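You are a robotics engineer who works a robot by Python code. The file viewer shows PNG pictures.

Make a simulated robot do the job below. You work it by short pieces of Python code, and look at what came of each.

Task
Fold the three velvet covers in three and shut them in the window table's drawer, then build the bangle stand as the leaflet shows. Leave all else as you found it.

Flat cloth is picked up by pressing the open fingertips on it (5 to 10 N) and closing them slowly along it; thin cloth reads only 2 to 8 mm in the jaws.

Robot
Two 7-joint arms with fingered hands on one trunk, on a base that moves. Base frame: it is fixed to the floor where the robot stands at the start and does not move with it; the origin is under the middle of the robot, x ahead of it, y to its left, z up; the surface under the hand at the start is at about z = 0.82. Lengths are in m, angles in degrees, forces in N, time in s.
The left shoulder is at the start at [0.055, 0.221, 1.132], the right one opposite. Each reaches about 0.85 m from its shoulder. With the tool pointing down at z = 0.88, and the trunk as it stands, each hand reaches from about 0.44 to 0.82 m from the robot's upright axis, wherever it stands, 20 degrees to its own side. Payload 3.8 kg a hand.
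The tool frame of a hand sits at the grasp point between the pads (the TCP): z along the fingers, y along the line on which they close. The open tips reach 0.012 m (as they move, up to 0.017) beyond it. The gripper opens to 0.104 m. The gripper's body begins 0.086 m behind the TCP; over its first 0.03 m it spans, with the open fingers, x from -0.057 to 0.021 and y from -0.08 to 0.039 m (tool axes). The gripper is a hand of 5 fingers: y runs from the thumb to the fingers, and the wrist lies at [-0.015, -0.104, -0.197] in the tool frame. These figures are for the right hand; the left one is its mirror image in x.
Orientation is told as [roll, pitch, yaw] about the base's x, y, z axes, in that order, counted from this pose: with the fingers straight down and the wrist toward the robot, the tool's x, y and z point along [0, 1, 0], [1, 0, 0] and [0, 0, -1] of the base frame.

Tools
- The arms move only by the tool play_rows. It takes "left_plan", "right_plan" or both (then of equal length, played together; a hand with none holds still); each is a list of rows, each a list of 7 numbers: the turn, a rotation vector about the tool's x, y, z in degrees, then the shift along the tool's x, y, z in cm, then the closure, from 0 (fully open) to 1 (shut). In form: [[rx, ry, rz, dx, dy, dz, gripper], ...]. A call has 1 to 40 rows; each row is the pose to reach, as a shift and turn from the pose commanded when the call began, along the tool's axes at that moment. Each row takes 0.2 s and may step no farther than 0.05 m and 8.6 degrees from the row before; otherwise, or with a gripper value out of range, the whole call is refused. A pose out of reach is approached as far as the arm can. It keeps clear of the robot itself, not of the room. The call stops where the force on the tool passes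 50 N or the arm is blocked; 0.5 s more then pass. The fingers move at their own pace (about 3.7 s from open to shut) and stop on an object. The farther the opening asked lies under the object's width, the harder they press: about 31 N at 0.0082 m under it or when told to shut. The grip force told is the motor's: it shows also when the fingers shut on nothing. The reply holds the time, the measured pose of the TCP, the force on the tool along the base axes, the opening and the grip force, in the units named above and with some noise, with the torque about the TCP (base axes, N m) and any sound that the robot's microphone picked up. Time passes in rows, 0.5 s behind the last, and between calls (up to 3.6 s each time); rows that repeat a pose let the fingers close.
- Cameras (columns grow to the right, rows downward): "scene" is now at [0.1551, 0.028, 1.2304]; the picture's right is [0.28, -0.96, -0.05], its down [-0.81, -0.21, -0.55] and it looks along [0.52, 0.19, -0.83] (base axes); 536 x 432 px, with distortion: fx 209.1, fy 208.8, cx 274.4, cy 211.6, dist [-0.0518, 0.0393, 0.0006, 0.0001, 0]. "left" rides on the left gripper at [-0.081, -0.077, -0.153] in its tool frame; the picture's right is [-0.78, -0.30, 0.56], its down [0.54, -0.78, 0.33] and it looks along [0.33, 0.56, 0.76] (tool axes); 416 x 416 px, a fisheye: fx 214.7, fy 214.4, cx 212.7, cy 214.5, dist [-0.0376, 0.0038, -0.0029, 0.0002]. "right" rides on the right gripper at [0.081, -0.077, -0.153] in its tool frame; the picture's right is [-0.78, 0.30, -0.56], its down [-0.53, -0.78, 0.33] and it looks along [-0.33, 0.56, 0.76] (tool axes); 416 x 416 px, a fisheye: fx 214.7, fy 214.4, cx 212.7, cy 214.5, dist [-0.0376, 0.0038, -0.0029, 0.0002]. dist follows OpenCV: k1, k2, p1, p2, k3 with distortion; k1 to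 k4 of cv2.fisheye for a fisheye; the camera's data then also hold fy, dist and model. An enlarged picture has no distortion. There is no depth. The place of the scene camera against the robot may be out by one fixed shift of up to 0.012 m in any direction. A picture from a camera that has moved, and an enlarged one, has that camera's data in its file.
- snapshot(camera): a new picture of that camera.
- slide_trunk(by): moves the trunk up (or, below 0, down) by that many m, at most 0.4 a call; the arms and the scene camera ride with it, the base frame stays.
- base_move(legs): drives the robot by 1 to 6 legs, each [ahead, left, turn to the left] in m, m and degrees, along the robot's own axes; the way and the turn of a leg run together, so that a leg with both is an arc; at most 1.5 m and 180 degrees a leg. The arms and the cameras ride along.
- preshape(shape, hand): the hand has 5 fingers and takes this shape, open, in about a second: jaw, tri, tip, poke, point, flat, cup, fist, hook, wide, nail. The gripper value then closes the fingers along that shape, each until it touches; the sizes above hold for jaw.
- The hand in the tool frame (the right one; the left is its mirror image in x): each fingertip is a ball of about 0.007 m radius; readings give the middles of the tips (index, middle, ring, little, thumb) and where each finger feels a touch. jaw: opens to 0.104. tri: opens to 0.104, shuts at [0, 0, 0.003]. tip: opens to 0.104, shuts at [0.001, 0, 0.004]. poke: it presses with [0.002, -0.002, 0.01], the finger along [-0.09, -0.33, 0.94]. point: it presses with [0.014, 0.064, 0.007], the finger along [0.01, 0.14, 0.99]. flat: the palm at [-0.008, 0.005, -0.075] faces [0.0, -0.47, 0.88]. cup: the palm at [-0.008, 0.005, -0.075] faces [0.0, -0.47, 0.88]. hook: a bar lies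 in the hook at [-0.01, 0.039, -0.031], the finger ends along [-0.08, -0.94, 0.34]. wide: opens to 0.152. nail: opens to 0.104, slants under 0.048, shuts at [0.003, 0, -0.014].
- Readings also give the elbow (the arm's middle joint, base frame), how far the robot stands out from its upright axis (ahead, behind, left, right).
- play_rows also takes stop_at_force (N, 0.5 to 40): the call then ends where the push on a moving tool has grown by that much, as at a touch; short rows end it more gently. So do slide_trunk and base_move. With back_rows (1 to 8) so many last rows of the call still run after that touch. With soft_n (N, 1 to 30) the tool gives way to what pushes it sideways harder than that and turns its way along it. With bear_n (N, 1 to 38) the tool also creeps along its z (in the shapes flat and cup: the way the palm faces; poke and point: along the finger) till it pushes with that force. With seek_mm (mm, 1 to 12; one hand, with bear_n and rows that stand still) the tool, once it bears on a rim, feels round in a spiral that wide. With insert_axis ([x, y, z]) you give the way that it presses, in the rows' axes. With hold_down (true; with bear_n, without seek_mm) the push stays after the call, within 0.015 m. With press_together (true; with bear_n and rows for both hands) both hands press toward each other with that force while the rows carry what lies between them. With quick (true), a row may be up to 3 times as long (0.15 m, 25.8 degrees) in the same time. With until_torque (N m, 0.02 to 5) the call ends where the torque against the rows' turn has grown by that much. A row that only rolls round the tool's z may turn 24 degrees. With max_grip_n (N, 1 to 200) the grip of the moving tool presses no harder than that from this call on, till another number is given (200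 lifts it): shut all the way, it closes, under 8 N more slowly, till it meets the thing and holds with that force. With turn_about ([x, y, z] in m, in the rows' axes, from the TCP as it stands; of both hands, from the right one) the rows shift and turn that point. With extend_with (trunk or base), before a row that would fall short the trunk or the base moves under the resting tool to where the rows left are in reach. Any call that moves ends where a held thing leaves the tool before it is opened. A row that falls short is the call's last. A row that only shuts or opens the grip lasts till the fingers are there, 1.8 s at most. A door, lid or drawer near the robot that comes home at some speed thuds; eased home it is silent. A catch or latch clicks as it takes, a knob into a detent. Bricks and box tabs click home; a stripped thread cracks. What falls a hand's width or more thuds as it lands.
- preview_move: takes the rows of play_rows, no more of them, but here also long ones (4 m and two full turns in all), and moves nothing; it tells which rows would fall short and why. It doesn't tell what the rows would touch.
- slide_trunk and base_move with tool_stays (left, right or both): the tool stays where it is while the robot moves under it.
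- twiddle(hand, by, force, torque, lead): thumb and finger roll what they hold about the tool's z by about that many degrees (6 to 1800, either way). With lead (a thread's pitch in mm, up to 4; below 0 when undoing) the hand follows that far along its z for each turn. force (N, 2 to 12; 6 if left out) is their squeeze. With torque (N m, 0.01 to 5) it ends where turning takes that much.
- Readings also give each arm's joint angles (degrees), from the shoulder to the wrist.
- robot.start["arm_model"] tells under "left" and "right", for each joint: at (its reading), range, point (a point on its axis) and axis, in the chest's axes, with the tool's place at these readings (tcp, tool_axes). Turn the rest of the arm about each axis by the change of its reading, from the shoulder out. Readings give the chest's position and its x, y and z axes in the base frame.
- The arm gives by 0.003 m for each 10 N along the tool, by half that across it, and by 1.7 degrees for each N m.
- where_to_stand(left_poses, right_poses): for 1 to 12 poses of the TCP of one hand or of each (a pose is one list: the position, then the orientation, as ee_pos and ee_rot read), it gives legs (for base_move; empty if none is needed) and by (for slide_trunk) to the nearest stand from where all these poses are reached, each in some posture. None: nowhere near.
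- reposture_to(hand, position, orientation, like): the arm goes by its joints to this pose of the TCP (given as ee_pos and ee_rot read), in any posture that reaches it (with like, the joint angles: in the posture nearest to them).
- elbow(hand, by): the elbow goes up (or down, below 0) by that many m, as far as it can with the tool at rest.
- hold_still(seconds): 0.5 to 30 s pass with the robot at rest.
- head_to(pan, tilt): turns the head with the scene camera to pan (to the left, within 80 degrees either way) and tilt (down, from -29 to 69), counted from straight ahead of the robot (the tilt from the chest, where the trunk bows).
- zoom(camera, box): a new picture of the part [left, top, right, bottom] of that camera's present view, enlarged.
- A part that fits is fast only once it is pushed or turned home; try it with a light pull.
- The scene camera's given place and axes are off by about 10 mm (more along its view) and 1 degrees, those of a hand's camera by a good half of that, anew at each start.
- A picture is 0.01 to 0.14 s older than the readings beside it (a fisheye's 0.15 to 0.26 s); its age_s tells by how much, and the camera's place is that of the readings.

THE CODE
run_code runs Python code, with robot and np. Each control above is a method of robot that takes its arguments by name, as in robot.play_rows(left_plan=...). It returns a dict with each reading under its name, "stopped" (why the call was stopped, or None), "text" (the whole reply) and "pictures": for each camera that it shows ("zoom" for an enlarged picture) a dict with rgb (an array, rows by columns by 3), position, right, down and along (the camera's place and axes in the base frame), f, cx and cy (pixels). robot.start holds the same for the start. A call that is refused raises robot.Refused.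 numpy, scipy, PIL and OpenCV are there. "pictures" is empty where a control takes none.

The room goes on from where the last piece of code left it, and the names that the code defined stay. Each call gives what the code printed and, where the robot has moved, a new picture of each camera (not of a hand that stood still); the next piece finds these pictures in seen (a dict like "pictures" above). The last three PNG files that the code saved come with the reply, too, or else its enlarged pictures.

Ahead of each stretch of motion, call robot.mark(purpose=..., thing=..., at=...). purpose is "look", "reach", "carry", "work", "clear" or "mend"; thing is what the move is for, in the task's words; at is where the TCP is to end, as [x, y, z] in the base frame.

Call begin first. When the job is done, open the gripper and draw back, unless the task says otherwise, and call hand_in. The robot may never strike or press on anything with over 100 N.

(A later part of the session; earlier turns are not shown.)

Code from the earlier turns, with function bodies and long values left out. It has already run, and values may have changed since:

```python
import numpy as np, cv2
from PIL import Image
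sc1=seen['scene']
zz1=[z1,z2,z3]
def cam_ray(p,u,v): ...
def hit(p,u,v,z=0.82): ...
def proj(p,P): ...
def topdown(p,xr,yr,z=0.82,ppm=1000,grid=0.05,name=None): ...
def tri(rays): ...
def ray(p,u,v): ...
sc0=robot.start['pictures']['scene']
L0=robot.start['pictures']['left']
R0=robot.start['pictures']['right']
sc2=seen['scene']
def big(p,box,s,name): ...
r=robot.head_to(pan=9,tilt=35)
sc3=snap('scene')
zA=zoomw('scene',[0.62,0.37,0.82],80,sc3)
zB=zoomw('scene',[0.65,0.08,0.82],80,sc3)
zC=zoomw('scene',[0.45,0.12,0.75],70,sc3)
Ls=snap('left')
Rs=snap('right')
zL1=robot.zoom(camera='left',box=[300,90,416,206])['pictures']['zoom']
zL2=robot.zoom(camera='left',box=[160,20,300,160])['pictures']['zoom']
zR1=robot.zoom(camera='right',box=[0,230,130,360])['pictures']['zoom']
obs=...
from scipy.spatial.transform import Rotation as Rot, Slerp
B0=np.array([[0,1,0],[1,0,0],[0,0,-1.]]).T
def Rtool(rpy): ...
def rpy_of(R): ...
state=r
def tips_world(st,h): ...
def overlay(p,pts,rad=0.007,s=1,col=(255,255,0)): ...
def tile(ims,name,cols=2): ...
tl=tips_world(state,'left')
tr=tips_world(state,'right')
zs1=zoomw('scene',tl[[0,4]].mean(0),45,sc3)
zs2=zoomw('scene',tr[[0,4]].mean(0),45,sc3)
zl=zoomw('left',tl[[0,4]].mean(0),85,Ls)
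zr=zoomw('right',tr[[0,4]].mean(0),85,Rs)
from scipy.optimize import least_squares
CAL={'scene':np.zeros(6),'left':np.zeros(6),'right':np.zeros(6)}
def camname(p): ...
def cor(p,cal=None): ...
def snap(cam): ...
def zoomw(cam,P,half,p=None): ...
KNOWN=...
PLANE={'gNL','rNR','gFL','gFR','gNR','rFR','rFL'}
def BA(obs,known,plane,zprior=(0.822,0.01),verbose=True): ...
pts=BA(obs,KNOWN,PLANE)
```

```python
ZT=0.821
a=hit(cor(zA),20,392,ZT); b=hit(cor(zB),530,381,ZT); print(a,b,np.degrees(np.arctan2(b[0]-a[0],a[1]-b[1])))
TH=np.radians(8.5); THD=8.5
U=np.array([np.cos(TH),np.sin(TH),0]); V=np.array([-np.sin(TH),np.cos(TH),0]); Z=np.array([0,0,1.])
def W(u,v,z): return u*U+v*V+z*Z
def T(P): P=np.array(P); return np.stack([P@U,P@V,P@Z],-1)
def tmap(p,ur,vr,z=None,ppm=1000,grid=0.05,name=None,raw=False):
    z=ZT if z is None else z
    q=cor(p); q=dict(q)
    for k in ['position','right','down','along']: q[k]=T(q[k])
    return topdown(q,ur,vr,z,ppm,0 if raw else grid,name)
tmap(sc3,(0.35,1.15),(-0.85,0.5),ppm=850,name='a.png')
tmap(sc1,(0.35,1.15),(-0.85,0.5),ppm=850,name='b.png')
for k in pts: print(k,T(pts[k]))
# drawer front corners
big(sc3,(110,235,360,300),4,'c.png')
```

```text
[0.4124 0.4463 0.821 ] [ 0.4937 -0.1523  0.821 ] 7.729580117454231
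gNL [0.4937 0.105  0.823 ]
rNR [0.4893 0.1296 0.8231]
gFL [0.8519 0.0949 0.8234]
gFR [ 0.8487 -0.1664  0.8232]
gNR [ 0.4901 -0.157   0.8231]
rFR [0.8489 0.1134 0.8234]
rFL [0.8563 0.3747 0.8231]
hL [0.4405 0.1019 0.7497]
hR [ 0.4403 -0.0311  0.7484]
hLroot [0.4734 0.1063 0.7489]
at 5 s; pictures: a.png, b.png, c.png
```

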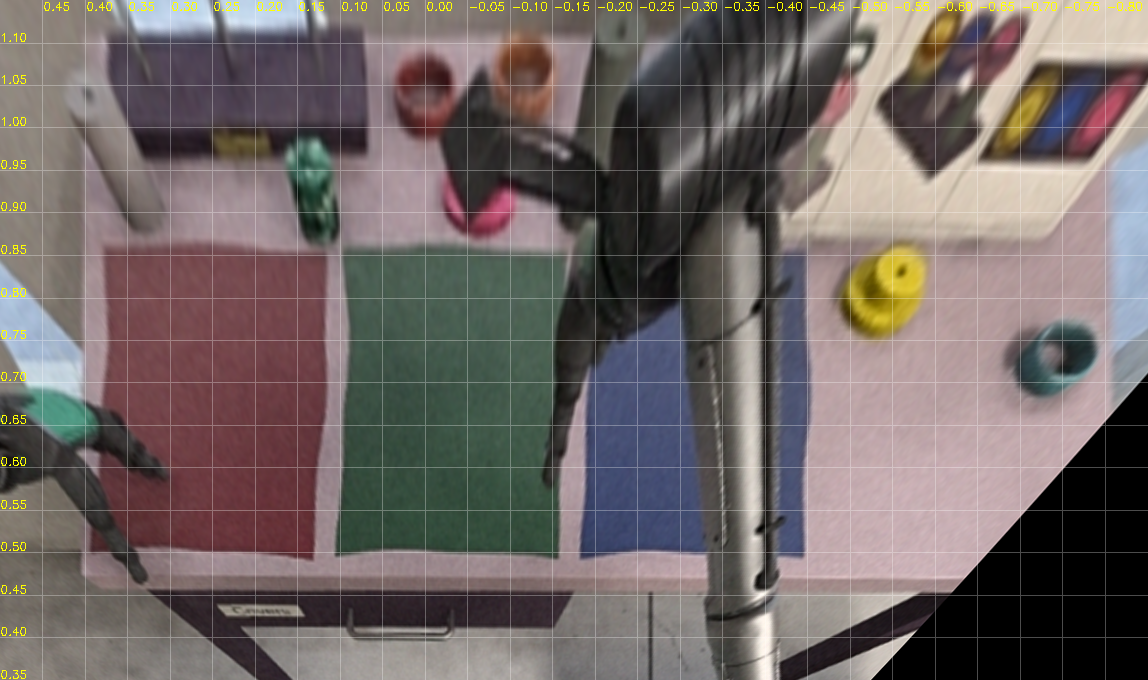

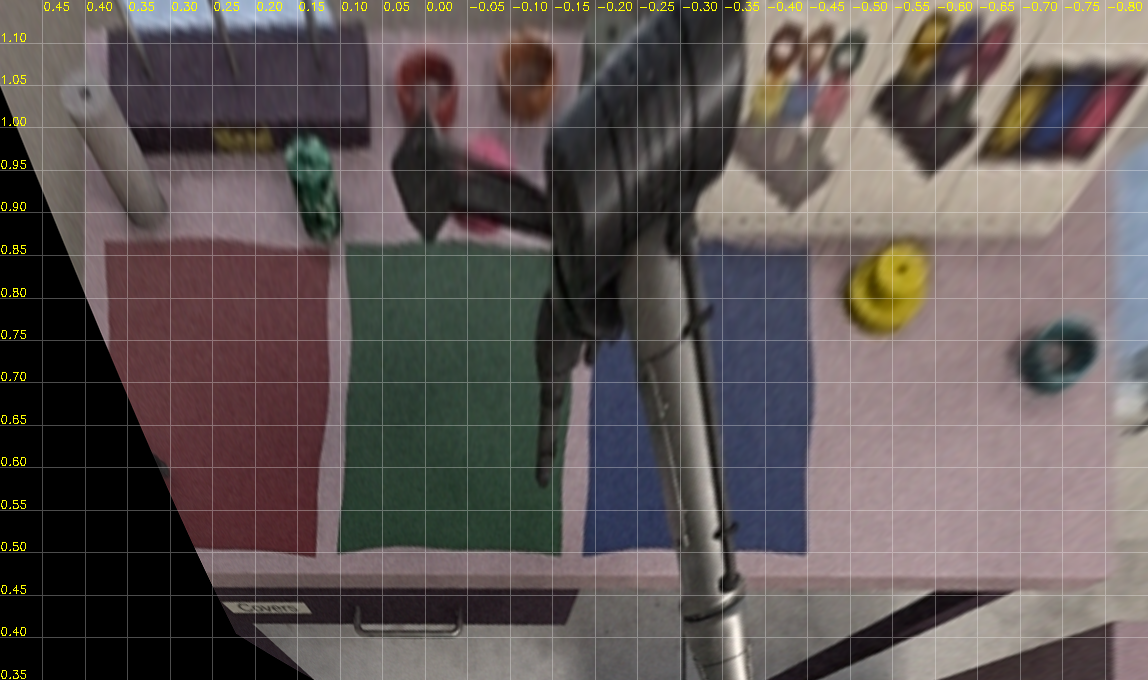

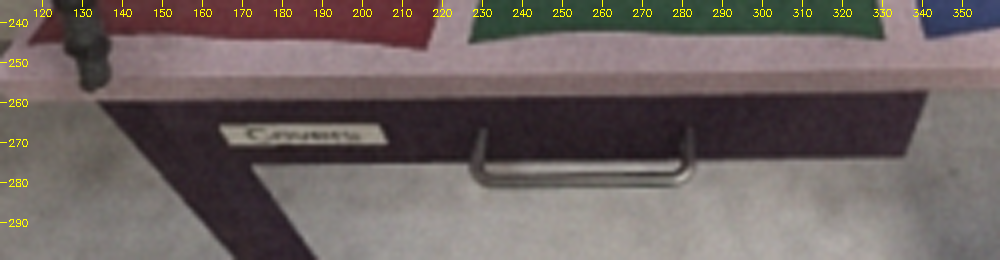

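```python
THD=8.4; TH=np.radians(THD)
U=np.array([np.cos(TH),np.sin(TH),0]); V=np.array([-np.sin(TH),np.cos(TH),0])
def RT(roll=0,pitch=0,yaw=0):
    # tool orientation told in the table's axes: yaw first, then leans about the table's u (roll) and v (pitch)
    return Rot.from_euler('z',THD,degrees=True).as_matrix()@Rot.from_euler('zxy',[yaw,roll,pitch],degrees=True).as_matrix()@B0
S={'st':state}
GR={'left':0.0,'right':0.0}
def pose(h): st=S['st']; return np.array(st[h+'_ee_pos']),Rtool(st[h+'_ee_rot'])
def show(r,hands=('left','right'),tips=False):
    S['st']=r
    print('t',r['clock'],'stopped:',r['stopped'])
    for h in hands:
        Rm=Rot.from_euler('z',-THD,degrees=True).as_matrix()@Rtool(r[h+'_ee_rot'])@B0.T
        y,ro,pi=Rot.from_matrix(Rm).as_euler('zxy',degrees=True)
        print(' ',h,'uvz',T(r[h+'_ee_pos']),'rpy',np.round([ro,pi,y],1),'F',r[h+'_contact_force'],'w',r[h+'_grip_width'],'g',r[h+'_grasp_force'],'q',r[h+'_joint angles'])
        if tips: print('    tips',r[h+'_fingertips'])
    known=('clock','left_ee','right_ee','left_contact','right_contact','left_moment','right_moment','left_gr','right_gr','left_shape','right_shape','left_fingertips','right_fingertips','left_joint','right_joint','left_elbow','right_elbow','trunk travel','robot x','stands out','chest ','head pan')
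    for l in r['text'].split('\n'):
        if not l.startswith(known): print('  >',l)
    return r
from scipy.interpolate import PchipInterpolator
def plan(wp,vmax=0.035,wmax=6.5,ease=True,n=None,start=None):
    # wp: {hand:[(pos,R,grip),...]} same count per hand; smooth path through the waypoints
    hands=list(wp); K=len(wp[hands[0]]); data={}; seg=np.zeros(K)
    for h in hands:
        p0,R0_=(start or {}).get(h) or pose(h)
        P=[p0];Rs_=[R0_];G=[GR[h]]
        for w in wp[h]:
            P.append(np.array(w[0]) if w[0] is not None else P[-1]); Rs_.append(w[1] if w[1] is not None else Rs_[-1]); G.append(w[2] if w[2] is not None else G[-1])
        P=np.array(P); rv=np.array([Rot.from_matrix(R0_.T@x).as_rotvec() for x in Rs_])
        for k in range(K):
            ang=np.degrees(Rot.from_matrix(Rs_[k].T@Rs_[k+1]).magnitude())
            seg[k]=max(seg[k],np.linalg.norm(P[k+1]-P[k])/vmax,ang/wmax,abs(G[k+1]-G[k])/0.08,1e-3)
        data[h]=(p0,R0_,P,rv,np.array(G))
    t=np.concatenate([[0],np.cumsum(seg)])
    N=n or max(2,int(np.ceil(t[-1]+(2 if ease else 0))))
    while True:
        x=np.arange(1,N+1)/N
        if ease:
            a=min(0.5,2.0/N); vm=1/(1-a)
            s=np.where(x<a,vm*x*x/(2*a),np.where(x>1-a,1-vm*(1-x)**2/(2*a),vm*(x-a/2)))
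        else: s=x
        out={};ok=True
        for h in hands:
            p0,R0_,P,rv,G=data[h]
            p=PchipInterpolator(t,T(P))(s*t[-1]); p=p[:,:1]*U+p[:,1:2]*V+p[:,2:]*Z
            q=PchipInterpolator(t,rv)(s*t[-1]); g=np.clip(np.interp(s*t[-1],t,G),0,1)
            rows=np.column_stack([np.degrees(q),(p-p0)@R0_*100,g])
            full=np.vstack([np.zeros(7),rows])
            dr=Rot.from_rotvec(np.radians(full[:-1,:3])).inv()*Rot.from_rotvec(np.radians(full[1:,:3]))
            if np.linalg.norm(np.diff(full[:,3:6],axis=0),axis=1).max()>4.8 or np.degrees(dr.magnitude()).max()>8.3: ok=False
            out[h+'_plan']=np.round(rows,4).tolist()
        if ok: return out
        N+=1
def play(pl,tips=False,**kw):
    r=robot.play_rows(**pl,**kw)
    for k in pl: GR[k[:-5]]=pl[k][-1][6]
    return show(r,[k[:-5] for k in pl],tips)
def prev(pl):
    r=robot.preview_move(**pl); print('preview',len(list(pl.values())[0]),'rows:',r['text']); return r
AM=robot.start['arm_model']
def fk(h,q,links=False):
    m=AM[h]; Rm=np.eye(3); t=np.zeros(3); L=[]
    for i in range(7):
        p=np.array(m['point'][i]); L.append(Rm@p+t)
        Ri=Rot.from_rotvec(np.array(m['axis'][i])/np.linalg.norm(m['axis'][i])*np.radians(q[i]-m['at'][i])).as_matrix()
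        t=t+Rm@(p-Ri@p); Rm=Rm@Ri
    out=(Rm@np.array(m['tcp'])+t,Rm@np.array(m['tool_axes']).T)
    return out+(np.array(L),) if links else out
def chest(base=None,dz=0):
    st=S['st']; cp=np.array(st['chest position']); cR=np.array(st['chest axes']).T
    if base is not None:
        x,y,hd=st['robot x, y, heading']; Rz=Rot.from_euler('z',THD+base[2]-hd,degrees=True).as_matrix()
        cp=W(base[0],base[1],0)+Rz@(cp-np.array([x,y,0])); cR=Rz@cR
    return cp+[0,0,dz],cR
def ik(h,P,Rw,q0=None,ch=None):
    cp,cR=ch or chest(); Pc=cR.T@(P-cp); Rc=cR.T@Rw
    rg=np.array(AM[h]['range']); q0=np.array(q0 if q0 is not None else S['st'][h+'_joint angles'],float)
    def f(q):
        p,Rm=fk(h,q); return np.concatenate([(p-Pc)*1000,np.degrees(Rot.from_matrix(Rc.T@Rm).as_rotvec())*3,0.01*(q-q0),0.3*np.maximum(0,15-np.minimum(q-rg[:,0],rg[:,1]-q))*0.2])
    s=least_squares(f,np.clip(q0,rg[:,0]+2.1,rg[:,1]-2.1),bounds=(rg[:,0]+2,rg[:,1]-2))
    p,Rm,L=fk(h,s.x,True)
    return s.x,np.linalg.norm(s.fun[:3]),np.linalg.norm(s.fun[3:6])/3,T(cp+cR@L[3])
for h,sg in (('left',1),('right',-1)):
    for u,z,pi in [(0.732,0.83,0),(0.62,0.93,-10),(0.50,0.845,-25),(0.50,0.845,0)]:
        q,e,er,el=ik(h,W(u,-0.03+sg*0.10,z),RT(-sg*5,pi,-sg*10)); print(h,u,z,pi,q.round(0),round(e,1),round(er,1),el)
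print(RT(5,-25,10)[:,2],RT(5,0,10)[:,1])
pr,Rr=pose('right')
zc=zoomw('scene',pr+Rr@[0.06,-0.07,-0.153],45,sc3)
Image.fromarray(overlay(cor(zc),[pr+Rr@[x,-0.077,-0.153] for x in (0.061,0.081,0.101,0.121)],0.002,2)).save('a.png')
```

```text
left 0.732 0.83 0 [ 57.   9. -17.  62.  18. -68.  11.] 0.0 0.0 [0.3233 0.2154 0.9585]
left 0.62 0.93 -10 [ 41.  19. -18. 108.  16. -85.  23.] 0.0 0.0 [0.2689 0.2734 0.9107]
left 0.5 0.845 -25 [ -0.  19. -18. 134. -10. -61.  27.] 0.0 0.0 [0.0816 0.2999 0.8527]
left 0.5 0.845 0 [ 21.  24. -19. 125.  16. -90.  30.] 0.0 0.0 [0.1846 0.3057 0.8723]
right 0.732 0.83 0 [ 79.  -8. -26.  20.  29. -51.  -3.] 0.0 0.0 [ 0.3061 -0.2146  1.0583]
right 0.62 0.93 -10 [ 53.  13. -32.  93.  25. -77.  19.] 0.0 0.0 [ 0.231  -0.3109  0.9438]
right 0.5 0.845 -25 [ 23.  34. -38. 124.   3. -56.  37.] 0.0 0.0 [ 0.0836 -0.3839  0.8921]
right 0.5 0.845 0 [ 35.  22. -33. 113.  25. -84.  26.] 0.0 0.0 [ 0.1515 -0.3418  0.8952]
[ 0.4038  0.1477 -0.9029] [0.949  0.315  0.0151]
at 5 s; pictures: a.png
```

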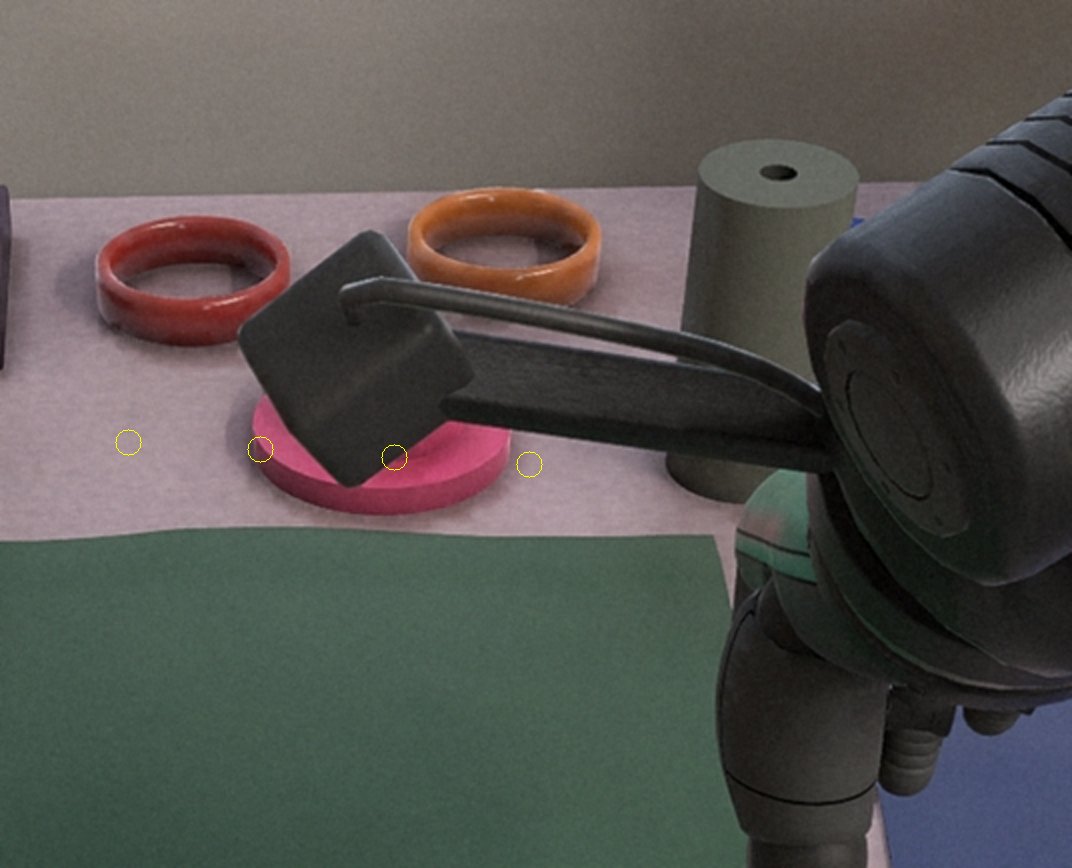

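```python
tmap(sc3,(-0.2,1.6),(-1.2,1.8),z=0,ppm=350,grid=0.1,name='a.png')
tmap(sc0,(-0.2,1.6),(-1.2,1.8),z=0,ppm=350,grid=0.1,name='b.png')
for ub in (0.0,0.03):
  ch=chest((ub,0.25,0))
  for h,sg in (('left',1),('right',-1)):
    for u,z,pi in [(0.732,0.83,0),(0.62,0.93,-10),(0.52,0.845,-25)]:
        q,e,er,el=ik(h,W(u,0.255+sg*0.10,z),RT(-sg*5,pi,-sg*10),ch=ch); print(ub,h,u,z,pi,q.round(0),round(e,1),round(er,1),el)
```

```text
0.0 left 0.732 0.83 0 [ 64.   1. -18.  48.  19. -63.   4.] 0.0 0.0 [0.3103 0.4679 0.9887]
0.0 left 0.62 0.93 -10 [ 45.  14. -21. 101.  18. -82.  17.] 0.0 0.0 [0.2456 0.5297 0.918 ]
0.0 left 0.52 0.845 -25 [  8.  17. -20. 126.  -1. -58.  19.] 0.0 0.0 [0.0789 0.5466 0.8502]
0.0 right 0.732 0.83 0 [ 67.   5. -29.  47.  26. -61.  10.] 0.0 0.0 [0.3155 0.0173 0.9971]
0.0 right 0.62 0.93 -10 [ 49.  19. -29. 101.  22. -81.  25.] 0.0 0.0 [ 0.255  -0.0545  0.9334]
0.0 right 0.52 0.845 -25 [ 20.  35. -35. 125.  -2. -60.  43.] 0.0 0.0 [ 0.1278 -0.1247  0.8918]
0.03 left 0.732 0.83 0 [ 57.   5. -20.  62.  19. -69.   7.] 0.0 0.0 [0.3189 0.4831 0.9564]
0.03 left 0.62 0.93 -10 [ 41.  16. -22. 109.  18. -85.  20.] 0.0 0.0 [0.2596 0.5399 0.9076]
0.03 left 0.52 0.845 -25 [  3.  19. -20. 131.  -3. -58.  21.] 0.0 0.0 [0.0821 0.553  0.8509]
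0.03 right 0.732 0.83 0 [ 60.   9. -30.  62.  25. -66.  14.] 0.0 0.0 [ 0.326  -0.0036  0.9674]
0.03 right 0.62 0.93 -10 [ 45.  21. -28. 109.  21. -83.  27.] 0.0 0.0 [ 0.2698 -0.0637  0.923 ]
0.03 right 0.52 0.845 -25 [ 16.  38. -36. 131.  -5. -61.  46.] 0.0 0.0 [ 0.1398 -0.1367  0.895 ]
at 5 s; pictures: a.png, b.png
```

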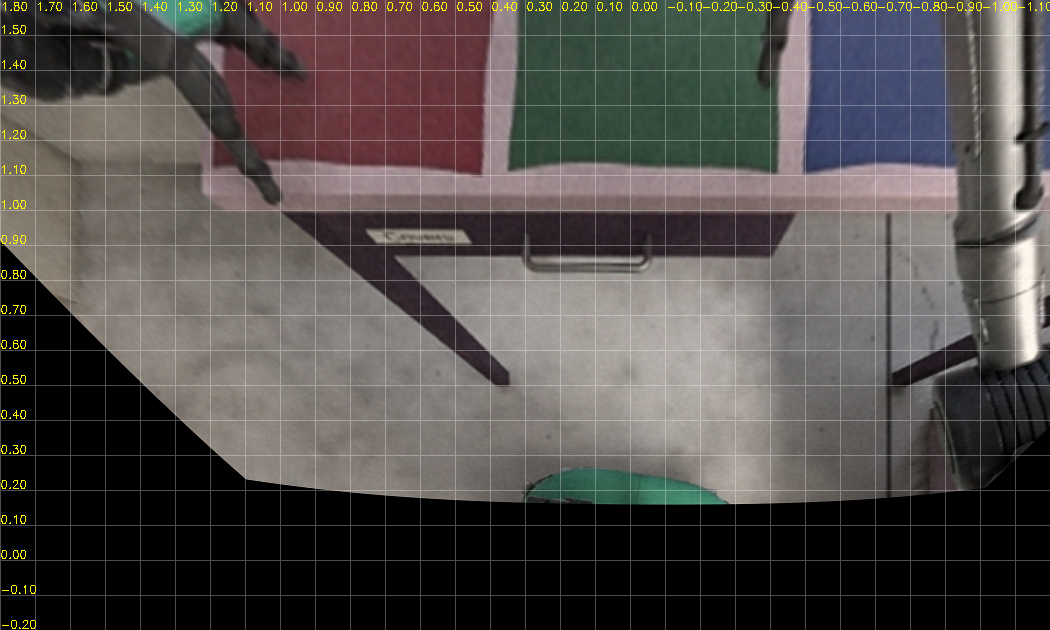

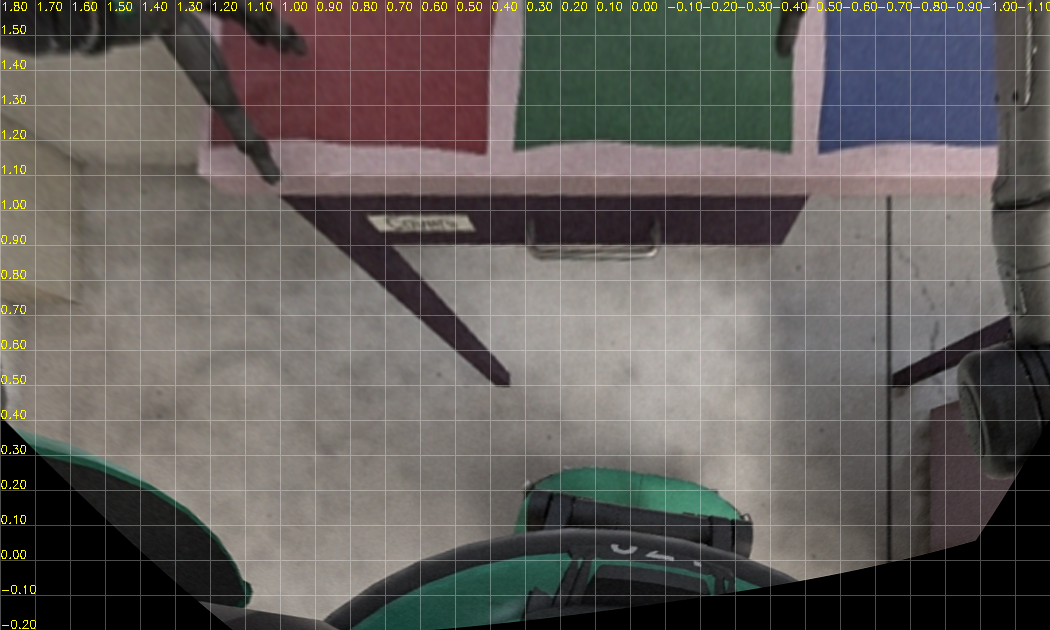

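```python
def base_leg(u,v,hd=0):
    x,y,h=S['st']['robot x, y, heading']; d=W(u,v,0)[:2]-[x,y]; dt=THD+hd-h
    a=np.radians(h+dt/2); k=1/np.sinc(dt/360)
    return [float(k*(np.cos(a)*d[0]+np.sin(a)*d[1])),float(k*(-np.sin(a)*d[0]+np.cos(a)*d[1])),float(dt)]
def base_to(u,v,hd=0,**kw):
    leg=base_leg(u,v,hd); r=robot.base_move(legs=[leg],**kw); show(r)
    x,y,h=r['robot x, y, heading']; print('leg',np.round(leg,3),'base uv',T([x,y,0])[:2],h-THD,'stands',r['stands out']); return r
robot.mark(purpose='reach',thing='red velvet cover',at=W(0.732,0.255,0.83).tolist())
base_to(0.02,0.25)
sc4=snap('scene')
tmap(sc4,(0.35,1.15),(-0.6,0.6),ppm=850,name='a.png');
```

```text
t 6.8 stopped: None
  left uvz [0.4823 0.6252 0.8475] rpy [-0.2 -0.4  0.2] F [0.0, 0.2, 0.5] w 0.1036 g 0.0 q [-1.2, 47.2, 16.6, 120.8, 45.2, -75.3, 12.7]
  right uvz [0.5978 0.1987 0.903 ] rpy [0.1 0.1 0.2] F [0.0, -0.1, -0.1] w 0.1036 g 0.1 q [51.5, 10.8, -36.4, 98.8, 12.2, -96.6, 37.4]
leg [0.001 0.249 8.5  ] base uv [0.0163 0.2459] 0.29999999999999893 stands [0.66, 0.33, 0.51, 0.34]
at 7 s; pictures: scene, right, left, a.png
```

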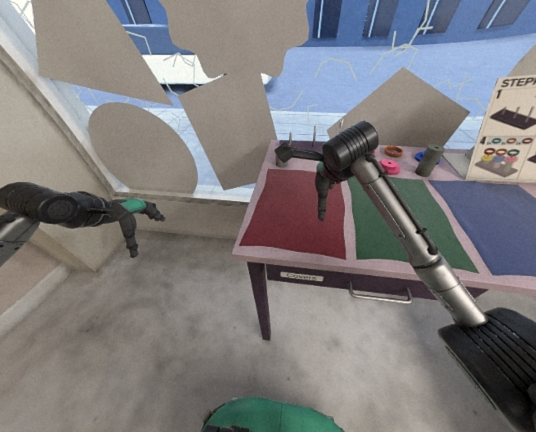

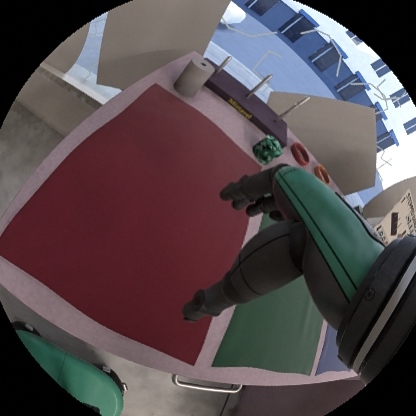

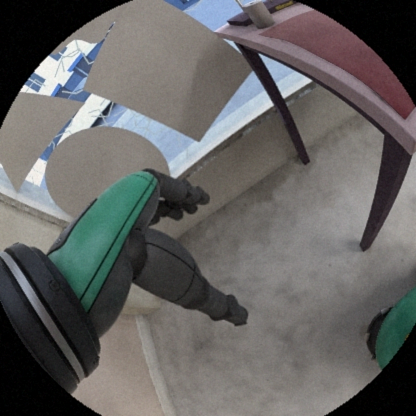

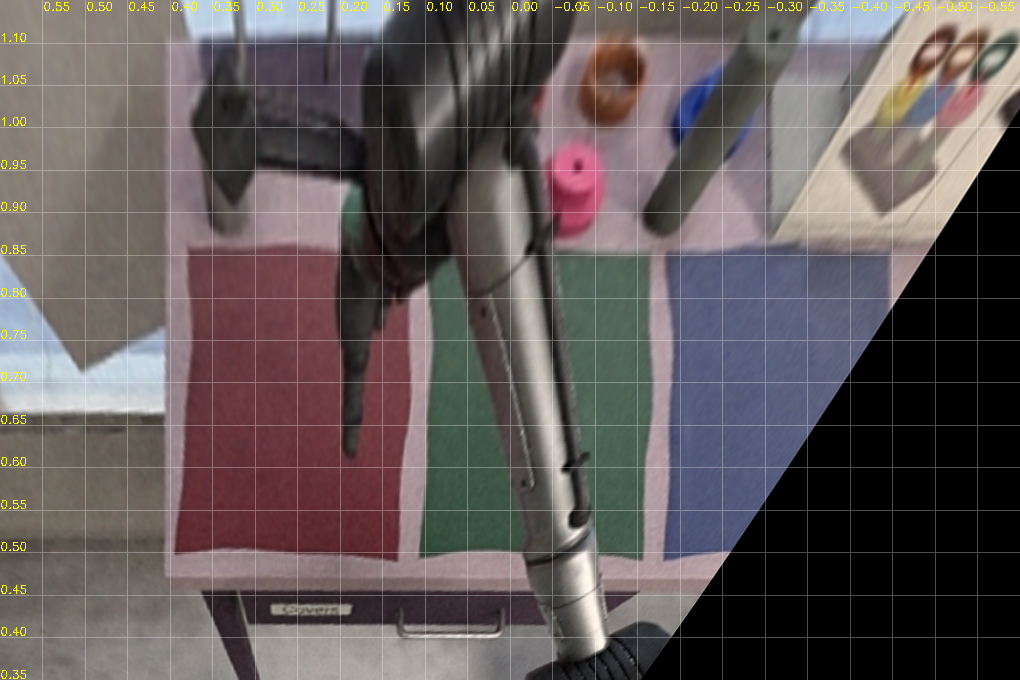

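```python
R4=snap('right'); zR4=zoomw('right',W(0.98,0.24,0.86),75,R4)
HS={'left':1,'right':-1}
def RF(h,pitch=0): return RT(-HS[h]*4,pitch,-HS[h]*9)
vc=0.255; up=0.732
wp={'left':[(W(0.60,0.47,0.89),RT(-2,0,-4),0.2),(W(up,vc+0.10,0.852),RF('left'),0.38)],
    'right':[(W(0.67,0.165,0.895),RT(2,0,4),0.2),(W(up,vc-0.10,0.852),RF('right'),0.38)]}
pl=plan(wp); prev(pl)
robot.mark(purpose='reach',thing='red velvet cover',at=W(up,vc-0.10,0.832).tolist())
r=play(pl,tips=True)
```

```text
preview 13 rows: every row is in reach
left fingertips at the last pose, as now bent (base frame): [[0.73, 0.452, 0.85], [0.731, 0.469, 0.848], [0.732, 0.486, 0.851], [0.729, 0.503, 0.869], [0.613, 0.459, 0.849]]
right fingertips at the last pose, as now bent (base frame): [[0.755, 0.284, 0.851], [0.761, 0.269, 0.849], [0.766, 0.252, 0.851], [0.769, 0.236, 0.869], [0.645, 0.244, 0.85]]
t 9.9 stopped: None
  left uvz [0.7316 0.3561 0.852 ] rpy [-4.  -0.1 -8.9] F [-0.5, -0.4, -0.2] w 0.0651 g 0.1 q [63.6, 10.5, -32.2, 60.0, 27.5, -67.7, 14.8]
    tips [[-0.006, 0.0387, 0.0049], [0.0107, 0.0391, 0.0039], [0.0274, 0.0397, 0.0005], [0.0431, 0.042, -0.0123], [0.0006, -0.0391, 0.0033]]
  right uvz [0.7314 0.1567 0.8529] rpy [3.8 0.  9. ] F [0.2, 0.2, 0.1] w 0.0665 g 0.1 q [65.2, 10.0, -35.8, 58.9, 28.6, -67.1, 17.5]
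    tips [[0.0056, 0.0409, 0.0038], [-0.0113, 0.0401, 0.0037], [-0.0269, 0.0397, 0.0002], [-0.0433, 0.0421, -0.012], [-0.0003, -0.0402, 0.0026]]
  > left joints allow a turn about the tool's z of: [40.0, -60.0]
  > right joints allow a turn about the tool's z of: [60.0, -40.0]
at 10 s; pictures: scene, right, left, 032_zoom.png
```

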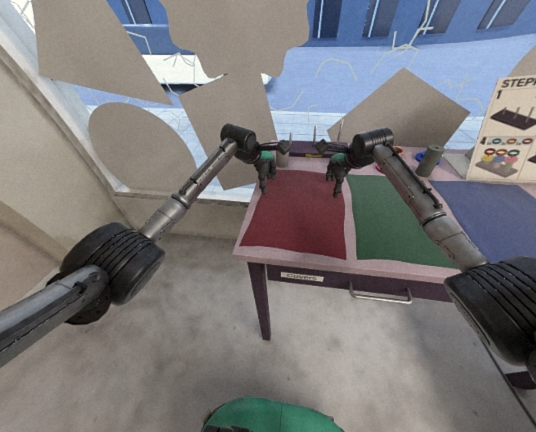

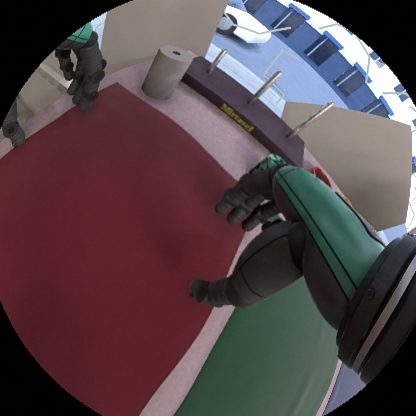

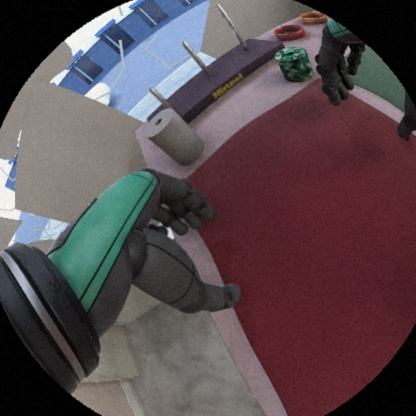

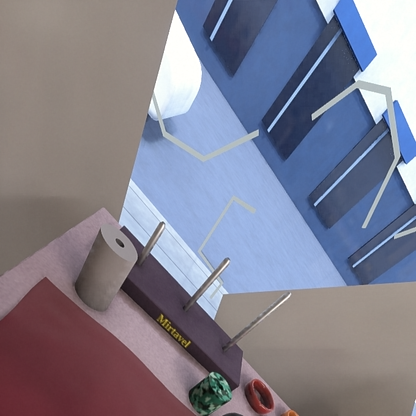

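```python
R5=snap('right'); L5=snap('left'); sc5=snap('scene'); st5=S['st']
zR5=zoomw('right',W(1.0,0.24,0.87),75,R5); zL5=zoomw('left',W(1.0,0.24,0.87),75,L5)
def tdots(im,P,ur,vr,ppm,col=(0,255,255),rad=0.007):
    for p in np.atleast_2d(P):
        u,v,_=T(p); cv2.circle(im,(int((vr[1]-v)*ppm),int((ur[1]-u)*ppm)),max(1,int(rad*ppm)),col,1)
    return im
ur,vr=(0.45,0.95),(0.05,0.45)
allt=np.vstack([tips_world(st5,'left'),tips_world(st5,'right')])
tile([tdots(tmap(p,ur,vr,ppm=1200),allt,ur,vr,1200) for p in (L5,R5)],'a.png')
tile([zL5['rgb'],zR5['rgb']],'b.png')
```

```text
at 10 s; pictures: a.png, b.png
```

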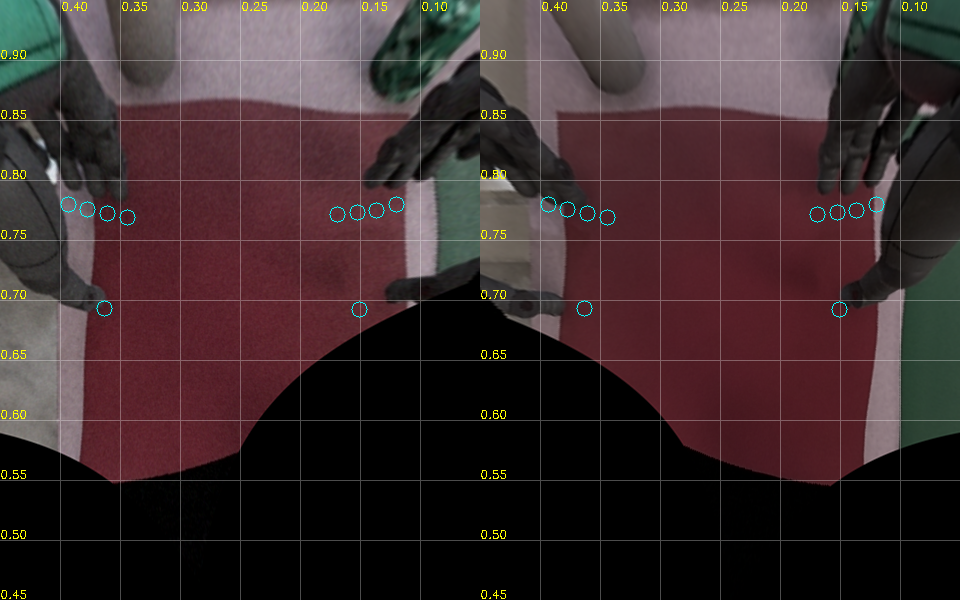

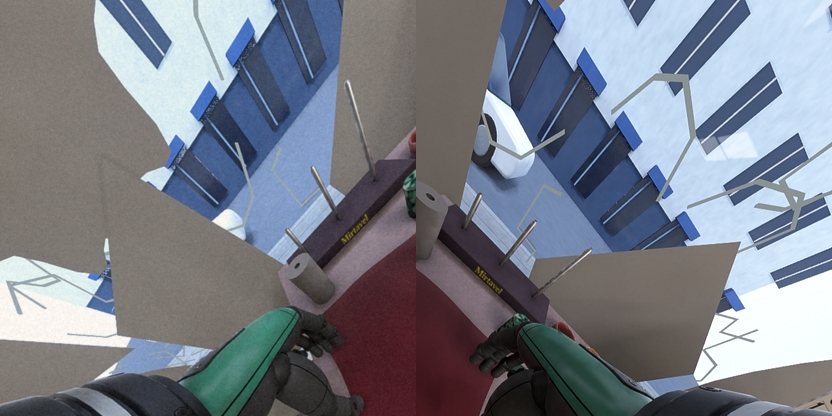

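```python
def hold(pl,n,g=None):
    for k in pl:
        last=list(pl[k][-1])
        for i in range(n):
            row=list(last)
            if g is not None: row[6]=round(last[6]+(g-last[6])*(i+1)/n,4)
            pl[k].append(row)
    return pl
vc=0.249
wp={h:[(W(0.735,vc+HS[h]*0.098,0.843),RF(h),0.38)] for h in HS}
pl=hold(plan(wp,n=3),8)
r=play(pl,tips=True,bear_n=7)
```

```text
t 12.7 stopped: None
  left uvz [0.7338 0.3466 0.8381] rpy [-4.  -0.1 -8.9] F [0.0, 0.4, 6.8] w 0.0595 g 5.8 q [63.8, 8.7, -32.8, 56.3, 26.7, -65.1, 14.7]
    tips [[-0.0065, 0.0349, 0.004], [0.0111, 0.0387, 0.0035], [0.027, 0.0341, 0.0001], [0.0412, 0.0365, -0.0113], [0.0001, -0.0365, 0.0035]]
  right uvz [0.7354 0.1524 0.8337] rpy [ 3.9 -0.2  9. ] F [-0.4, 0.3, 6.5] w 0.064 g 0.2 q [64.7, 9.4, -35.8, 55.4, 28.5, -63.6, 16.0]
    tips [[0.0064, 0.0388, 0.0042], [-0.012, 0.0386, 0.0045], [-0.0269, 0.0397, 0.0002], [-0.0433, 0.0421, -0.012], [-0.0003, -0.0402, 0.0026]]
  > left_mean force: [0.09, 1.65, 7.14]
  > right_mean force: [0.07, -0.29, 6.18]
  > left joints allow a turn about the tool's z of: [40.0, -60.0]
  > right joints allow a turn about the tool's z of: [60.0, -40.0]
at 13 s; pictures: scene, right, left
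```

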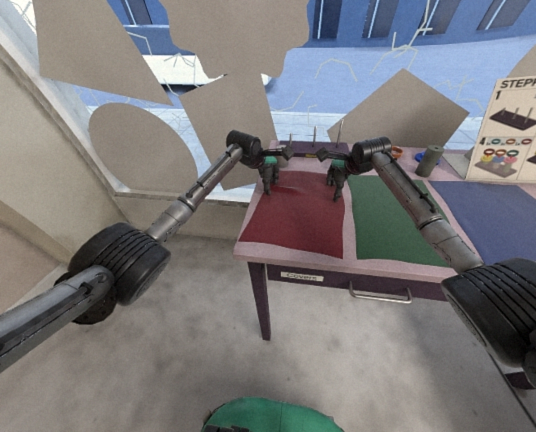

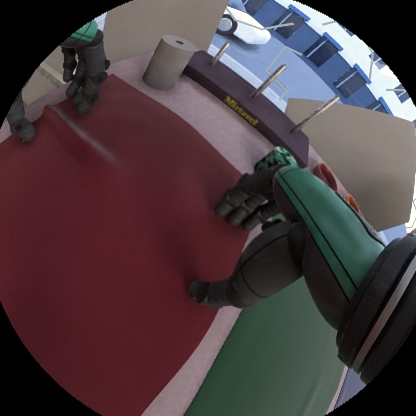

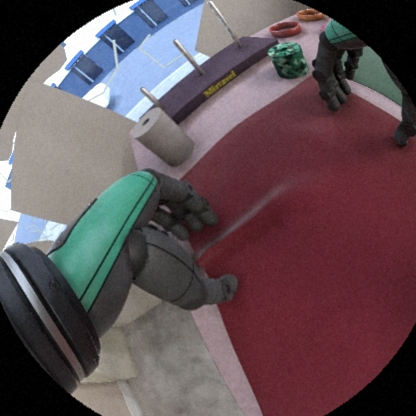

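```python
print(r['text']); print([k for k in r])
zr=zoomw('right',pose('right')[0],60); zl=zoomw('left',pose('left')[0],60)
tile([zl['rgb'],zr['rgb']],'a.png')
```

```text
clock: 12.7
left_ee_pos: [0.6753, 0.4501, 0.8381]
left_ee_rot: [-3.9, -0.7, -0.5]
left_contact_force: [0.0, 0.4, 6.8]
left_mean force: [0.09, 1.65, 7.14]
left_moment: [0.03, 0.14, -0.02]
left_grip_width: 0.0595
left_grasp_force: 5.8
left_shape: jaw
left_fingertips: [[-0.0065, 0.0349, 0.004], [0.0111, 0.0387, 0.0035], [0.027, 0.0341, 0.0001], [0.0412, 0.0365, -0.0113], [0.0001, -0.0365, 0.0035]]
left_joint angles: [63.8, 8.7, -32.8, 56.3, 26.7, -65.1, 14.7]
left_elbow: [0.2499, 0.5399, 0.9849]
right_ee_pos: [0.7052, 0.2582, 0.8337]
right_ee_rot: [3.8, -0.8, 17.4]
right_contact_force: [-0.4, 0.3, 6.5]
right_mean force: [0.07, -0.29, 6.18]
right_moment: [-0.1, 0.06, 0.02]
right_grip_width: 0.064
right_grasp_force: 0.2
right_shape: jaw
right_fingertips: [[0.0064, 0.0388, 0.0042], [-0.012, 0.0386, 0.0045], [-0.0269, 0.0397, 0.0002], [-0.0433, 0.0421, -0.012], [-0.0003, -0.0402, 0.0026]]
right_joint angles: [64.7, 9.4, -35.8, 55.4, 28.5, -63.6, 16.0]
right_elbow: [0.3251, 0.0439, 0.988]
left joints allow a turn about the tool's z of: [40.0, -60.0]
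right joints allow a turn about the tool's z of: [60.0, -40.0]
trunk travel left (down, up): [-0.212, 0.245]
robot x, y, heading: [-0.0198, 0.246, 8.7]
stands out: [0.79, 0.33, 0.34, 0.34]
chest position: [-0.0037, 0.2501, 1.1388]
chest axes: [[0.9773, 0.1447, -0.1549], [-0.1464, 0.9892, -0.0001], [0.1533, 0.0228, 0.9879]]
head pan, tilt: [9.0, 35.0]
['stopped', 'text', 'clock', 'left_ee_pos', 'left_ee_rot', 'left_contact_force', 'left_mean force', 'left_moment', 'left_grip_width', 'left_grasp_force', 'left_shape', 'left_fingertips', 'left_joint angles', 'left_elbow', 'right_ee_pos', 'right_ee_rot', 'right_contact_force', 'right_mean force', 'right_moment', 'right_grip_width', 'right_grasp_force', 'right_shape', 'right_fingertips', 'right_joint angles', 'right_elbow', "left joints allow a turn about the tool's z of", "right joints allow a turn about the tool's z of", 'trunk travel left (down, up)', 'robot x, y, heading', 'stands out', 'chest position', 'chest axes', 'head pan, tilt', 'pictures']
at 13 s; pictures: a.png
```

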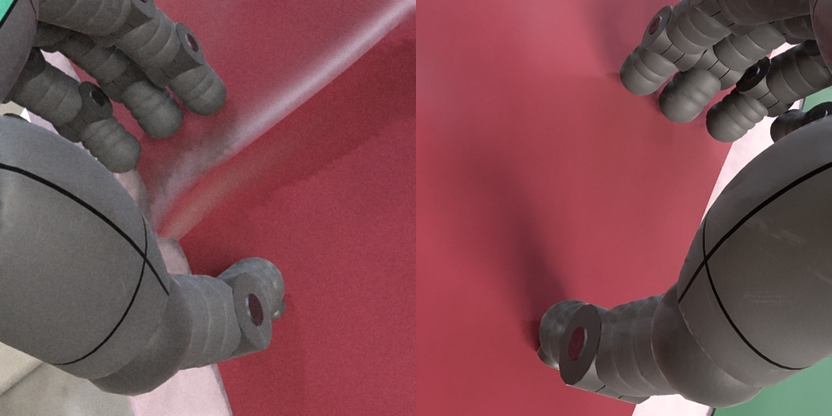

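```python
def closerows(hands,g0,g1,n,extra=2):
    return {h+'_plan':[[0,0,0,0,0,0,round(g0+(g1-g0)*min(1,(i+1)/n),4)] for i in range(n+extra)] for h in hands}
robot.mark(purpose='work',thing='red velvet cover',at=W(0.50,0.15,0.845).tolist())
r=play(closerows(HS,0.38,1.0,14),tips=True,bear_n=7)
zr=zoomw('right',pose('right')[0],60); zl=zoomw('left',pose('left')[0],60); zs=zoomw('scene',W(0.68,0.25,0.83),75)
tile([zl['rgb'],zr['rgb'],zs['rgb']],'a.png')
```

```text
t 15.5 stopped: stopped in row 2 (left hand): the held thing left the tool; the commanded pose is now the measured one
  left uvz [0.7372 0.3449 0.8384] rpy [-4.1 -0.7 -9. ] F [0.7, -0.2, 4.1] w 0.0546 g 0.1 q [63.7, 8.7, -32.8, 56.7, 26.4, -64.6, 14.9]
    tips [[-0.0064, 0.0338, 0.0034], [0.0122, 0.0368, 0.004], [0.0284, 0.0346, 0.0], [0.0421, 0.0369, -0.0115], [0.0001, -0.0365, 0.0035]]
  right uvz [0.7371 0.1526 0.8338] rpy [ 3.9 -0.2  9. ] F [-0.1, 0.1, 0.6] w 0.0605 g 0.0 q [64.8, 9.4, -35.7, 55.6, 28.5, -63.8, 16.1]
    tips [[0.0055, 0.034, 0.0038], [-0.0102, 0.0371, 0.004], [-0.0269, 0.0354, 0.0003], [-0.0434, 0.0376, -0.0119], [-0.0011, -0.0411, 0.0021]]
  > left_mean force: [0.58, 0.2, 5.53]
  > right_mean force: [0.88, 0.47, 6.46]
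  > left joints allow a turn about the tool's z of: [40.0, -60.0]
  > right joints allow a turn about the tool's z of: [60.0, -40.0]
  > stopped in row 2 (left hand): the held thing left the tool; the commanded pose is now the measured one
at 17 s; pictures: scene, right, left, a.png
```

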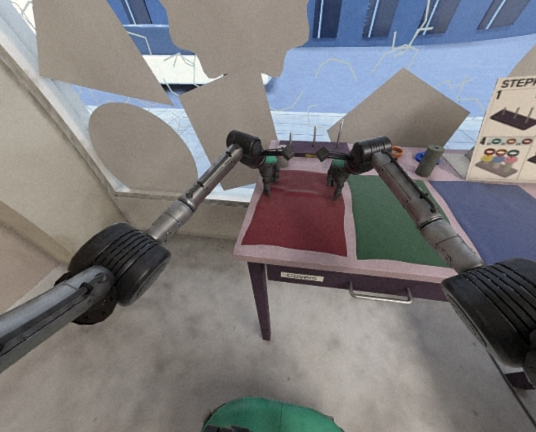

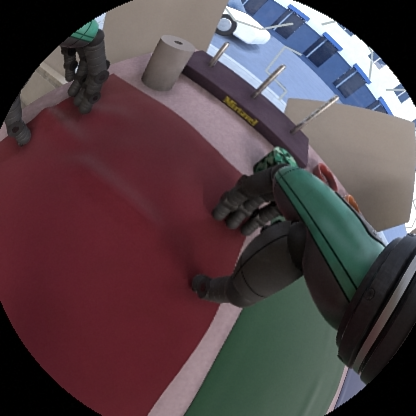

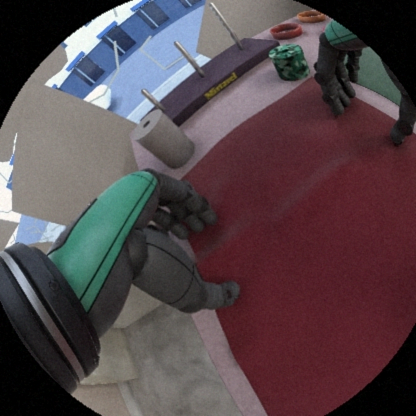

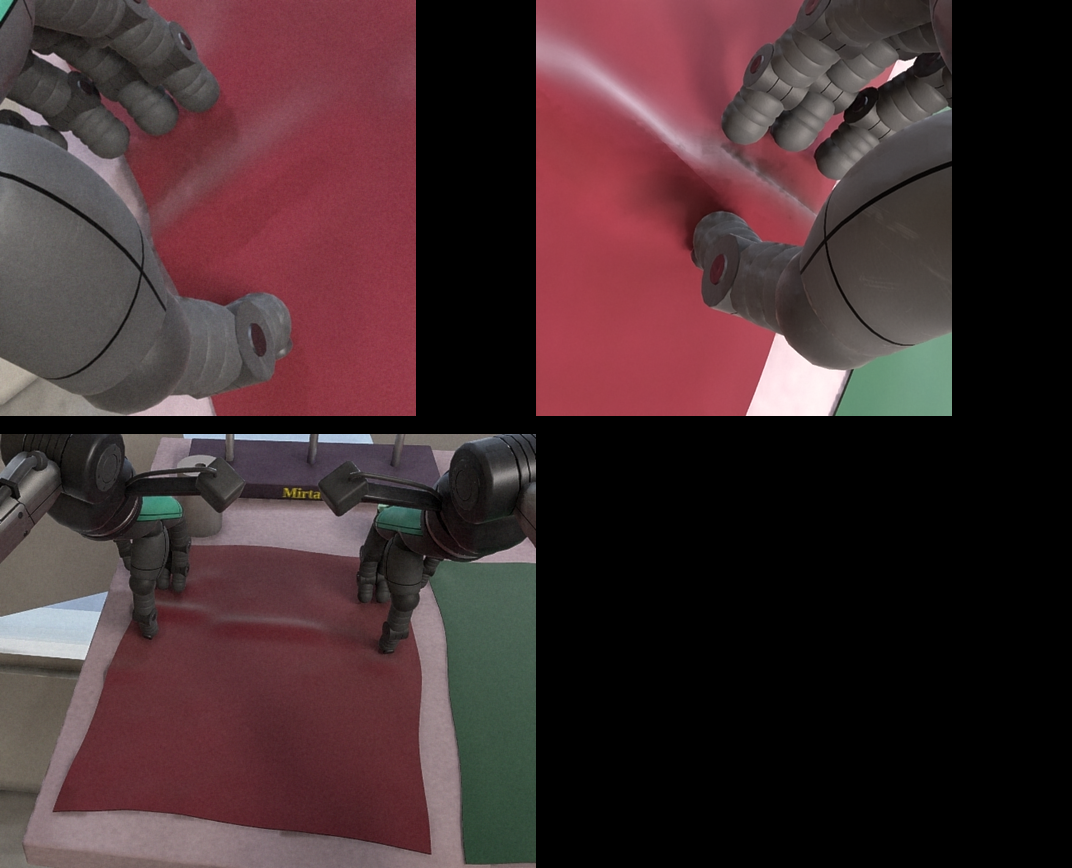

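```python
r=play(closerows(HS,0.48,1.0,12,3),tips=True,bear_n=7)
def look3(P,half=75,name='a.png'):
    zr=zoomw('right',pose('right')[0],60); zl=zoomw('left',pose('left')[0],60); zs=zoomw('scene',P,half)
    tile([zl['rgb'],zr['rgb'],zs['rgb']],name); return zl,zr,zs
look3(W(0.68,0.25,0.83));
```

```text
t 18.2 stopped: stopped in row 1 (left hand): the held thing left the tool; the commanded pose is now the measured one
  left uvz [0.738  0.3439 0.8381] rpy [-4.1 -0.8 -9. ] F [0.3, 0.2, 2.9] w 0.0497 g 0.2 q [63.8, 8.5, -32.8, 56.3, 26.3, -64.3, 14.9]
    tips [[-0.0061, 0.0305, 0.0038], [0.0102, 0.0344, 0.0038], [0.028, 0.0319, -0.0006], [0.042, 0.0344, -0.0123], [-0.0007, -0.0331, 0.0026]]
  right uvz [0.7376 0.1528 0.8331] rpy [ 4.  -0.7  9. ] F [-0.2, 0.6, 1.1] w 0.0315 g 4.8 q [64.5, 9.5, -35.7, 55.8, 28.2, -63.2, 16.2]
    tips [[0.0061, 0.021, 0.003], [-0.011, 0.0244, 0.0032], [-0.0268, 0.0198, -0.0005], [-0.0425, 0.0218, -0.0125], [0.0009, -0.0174, 0.0019]]
  > left joints allow a turn about the tool's z of: [40.0, -60.0]
  > right joints allow a turn about the tool's z of: [60.0, -40.0]
  > stopped in row 1 (left hand): the held thing left the tool; the commanded pose is now the measured one
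at 19 s; pictures: scene, right, left, a.png
```

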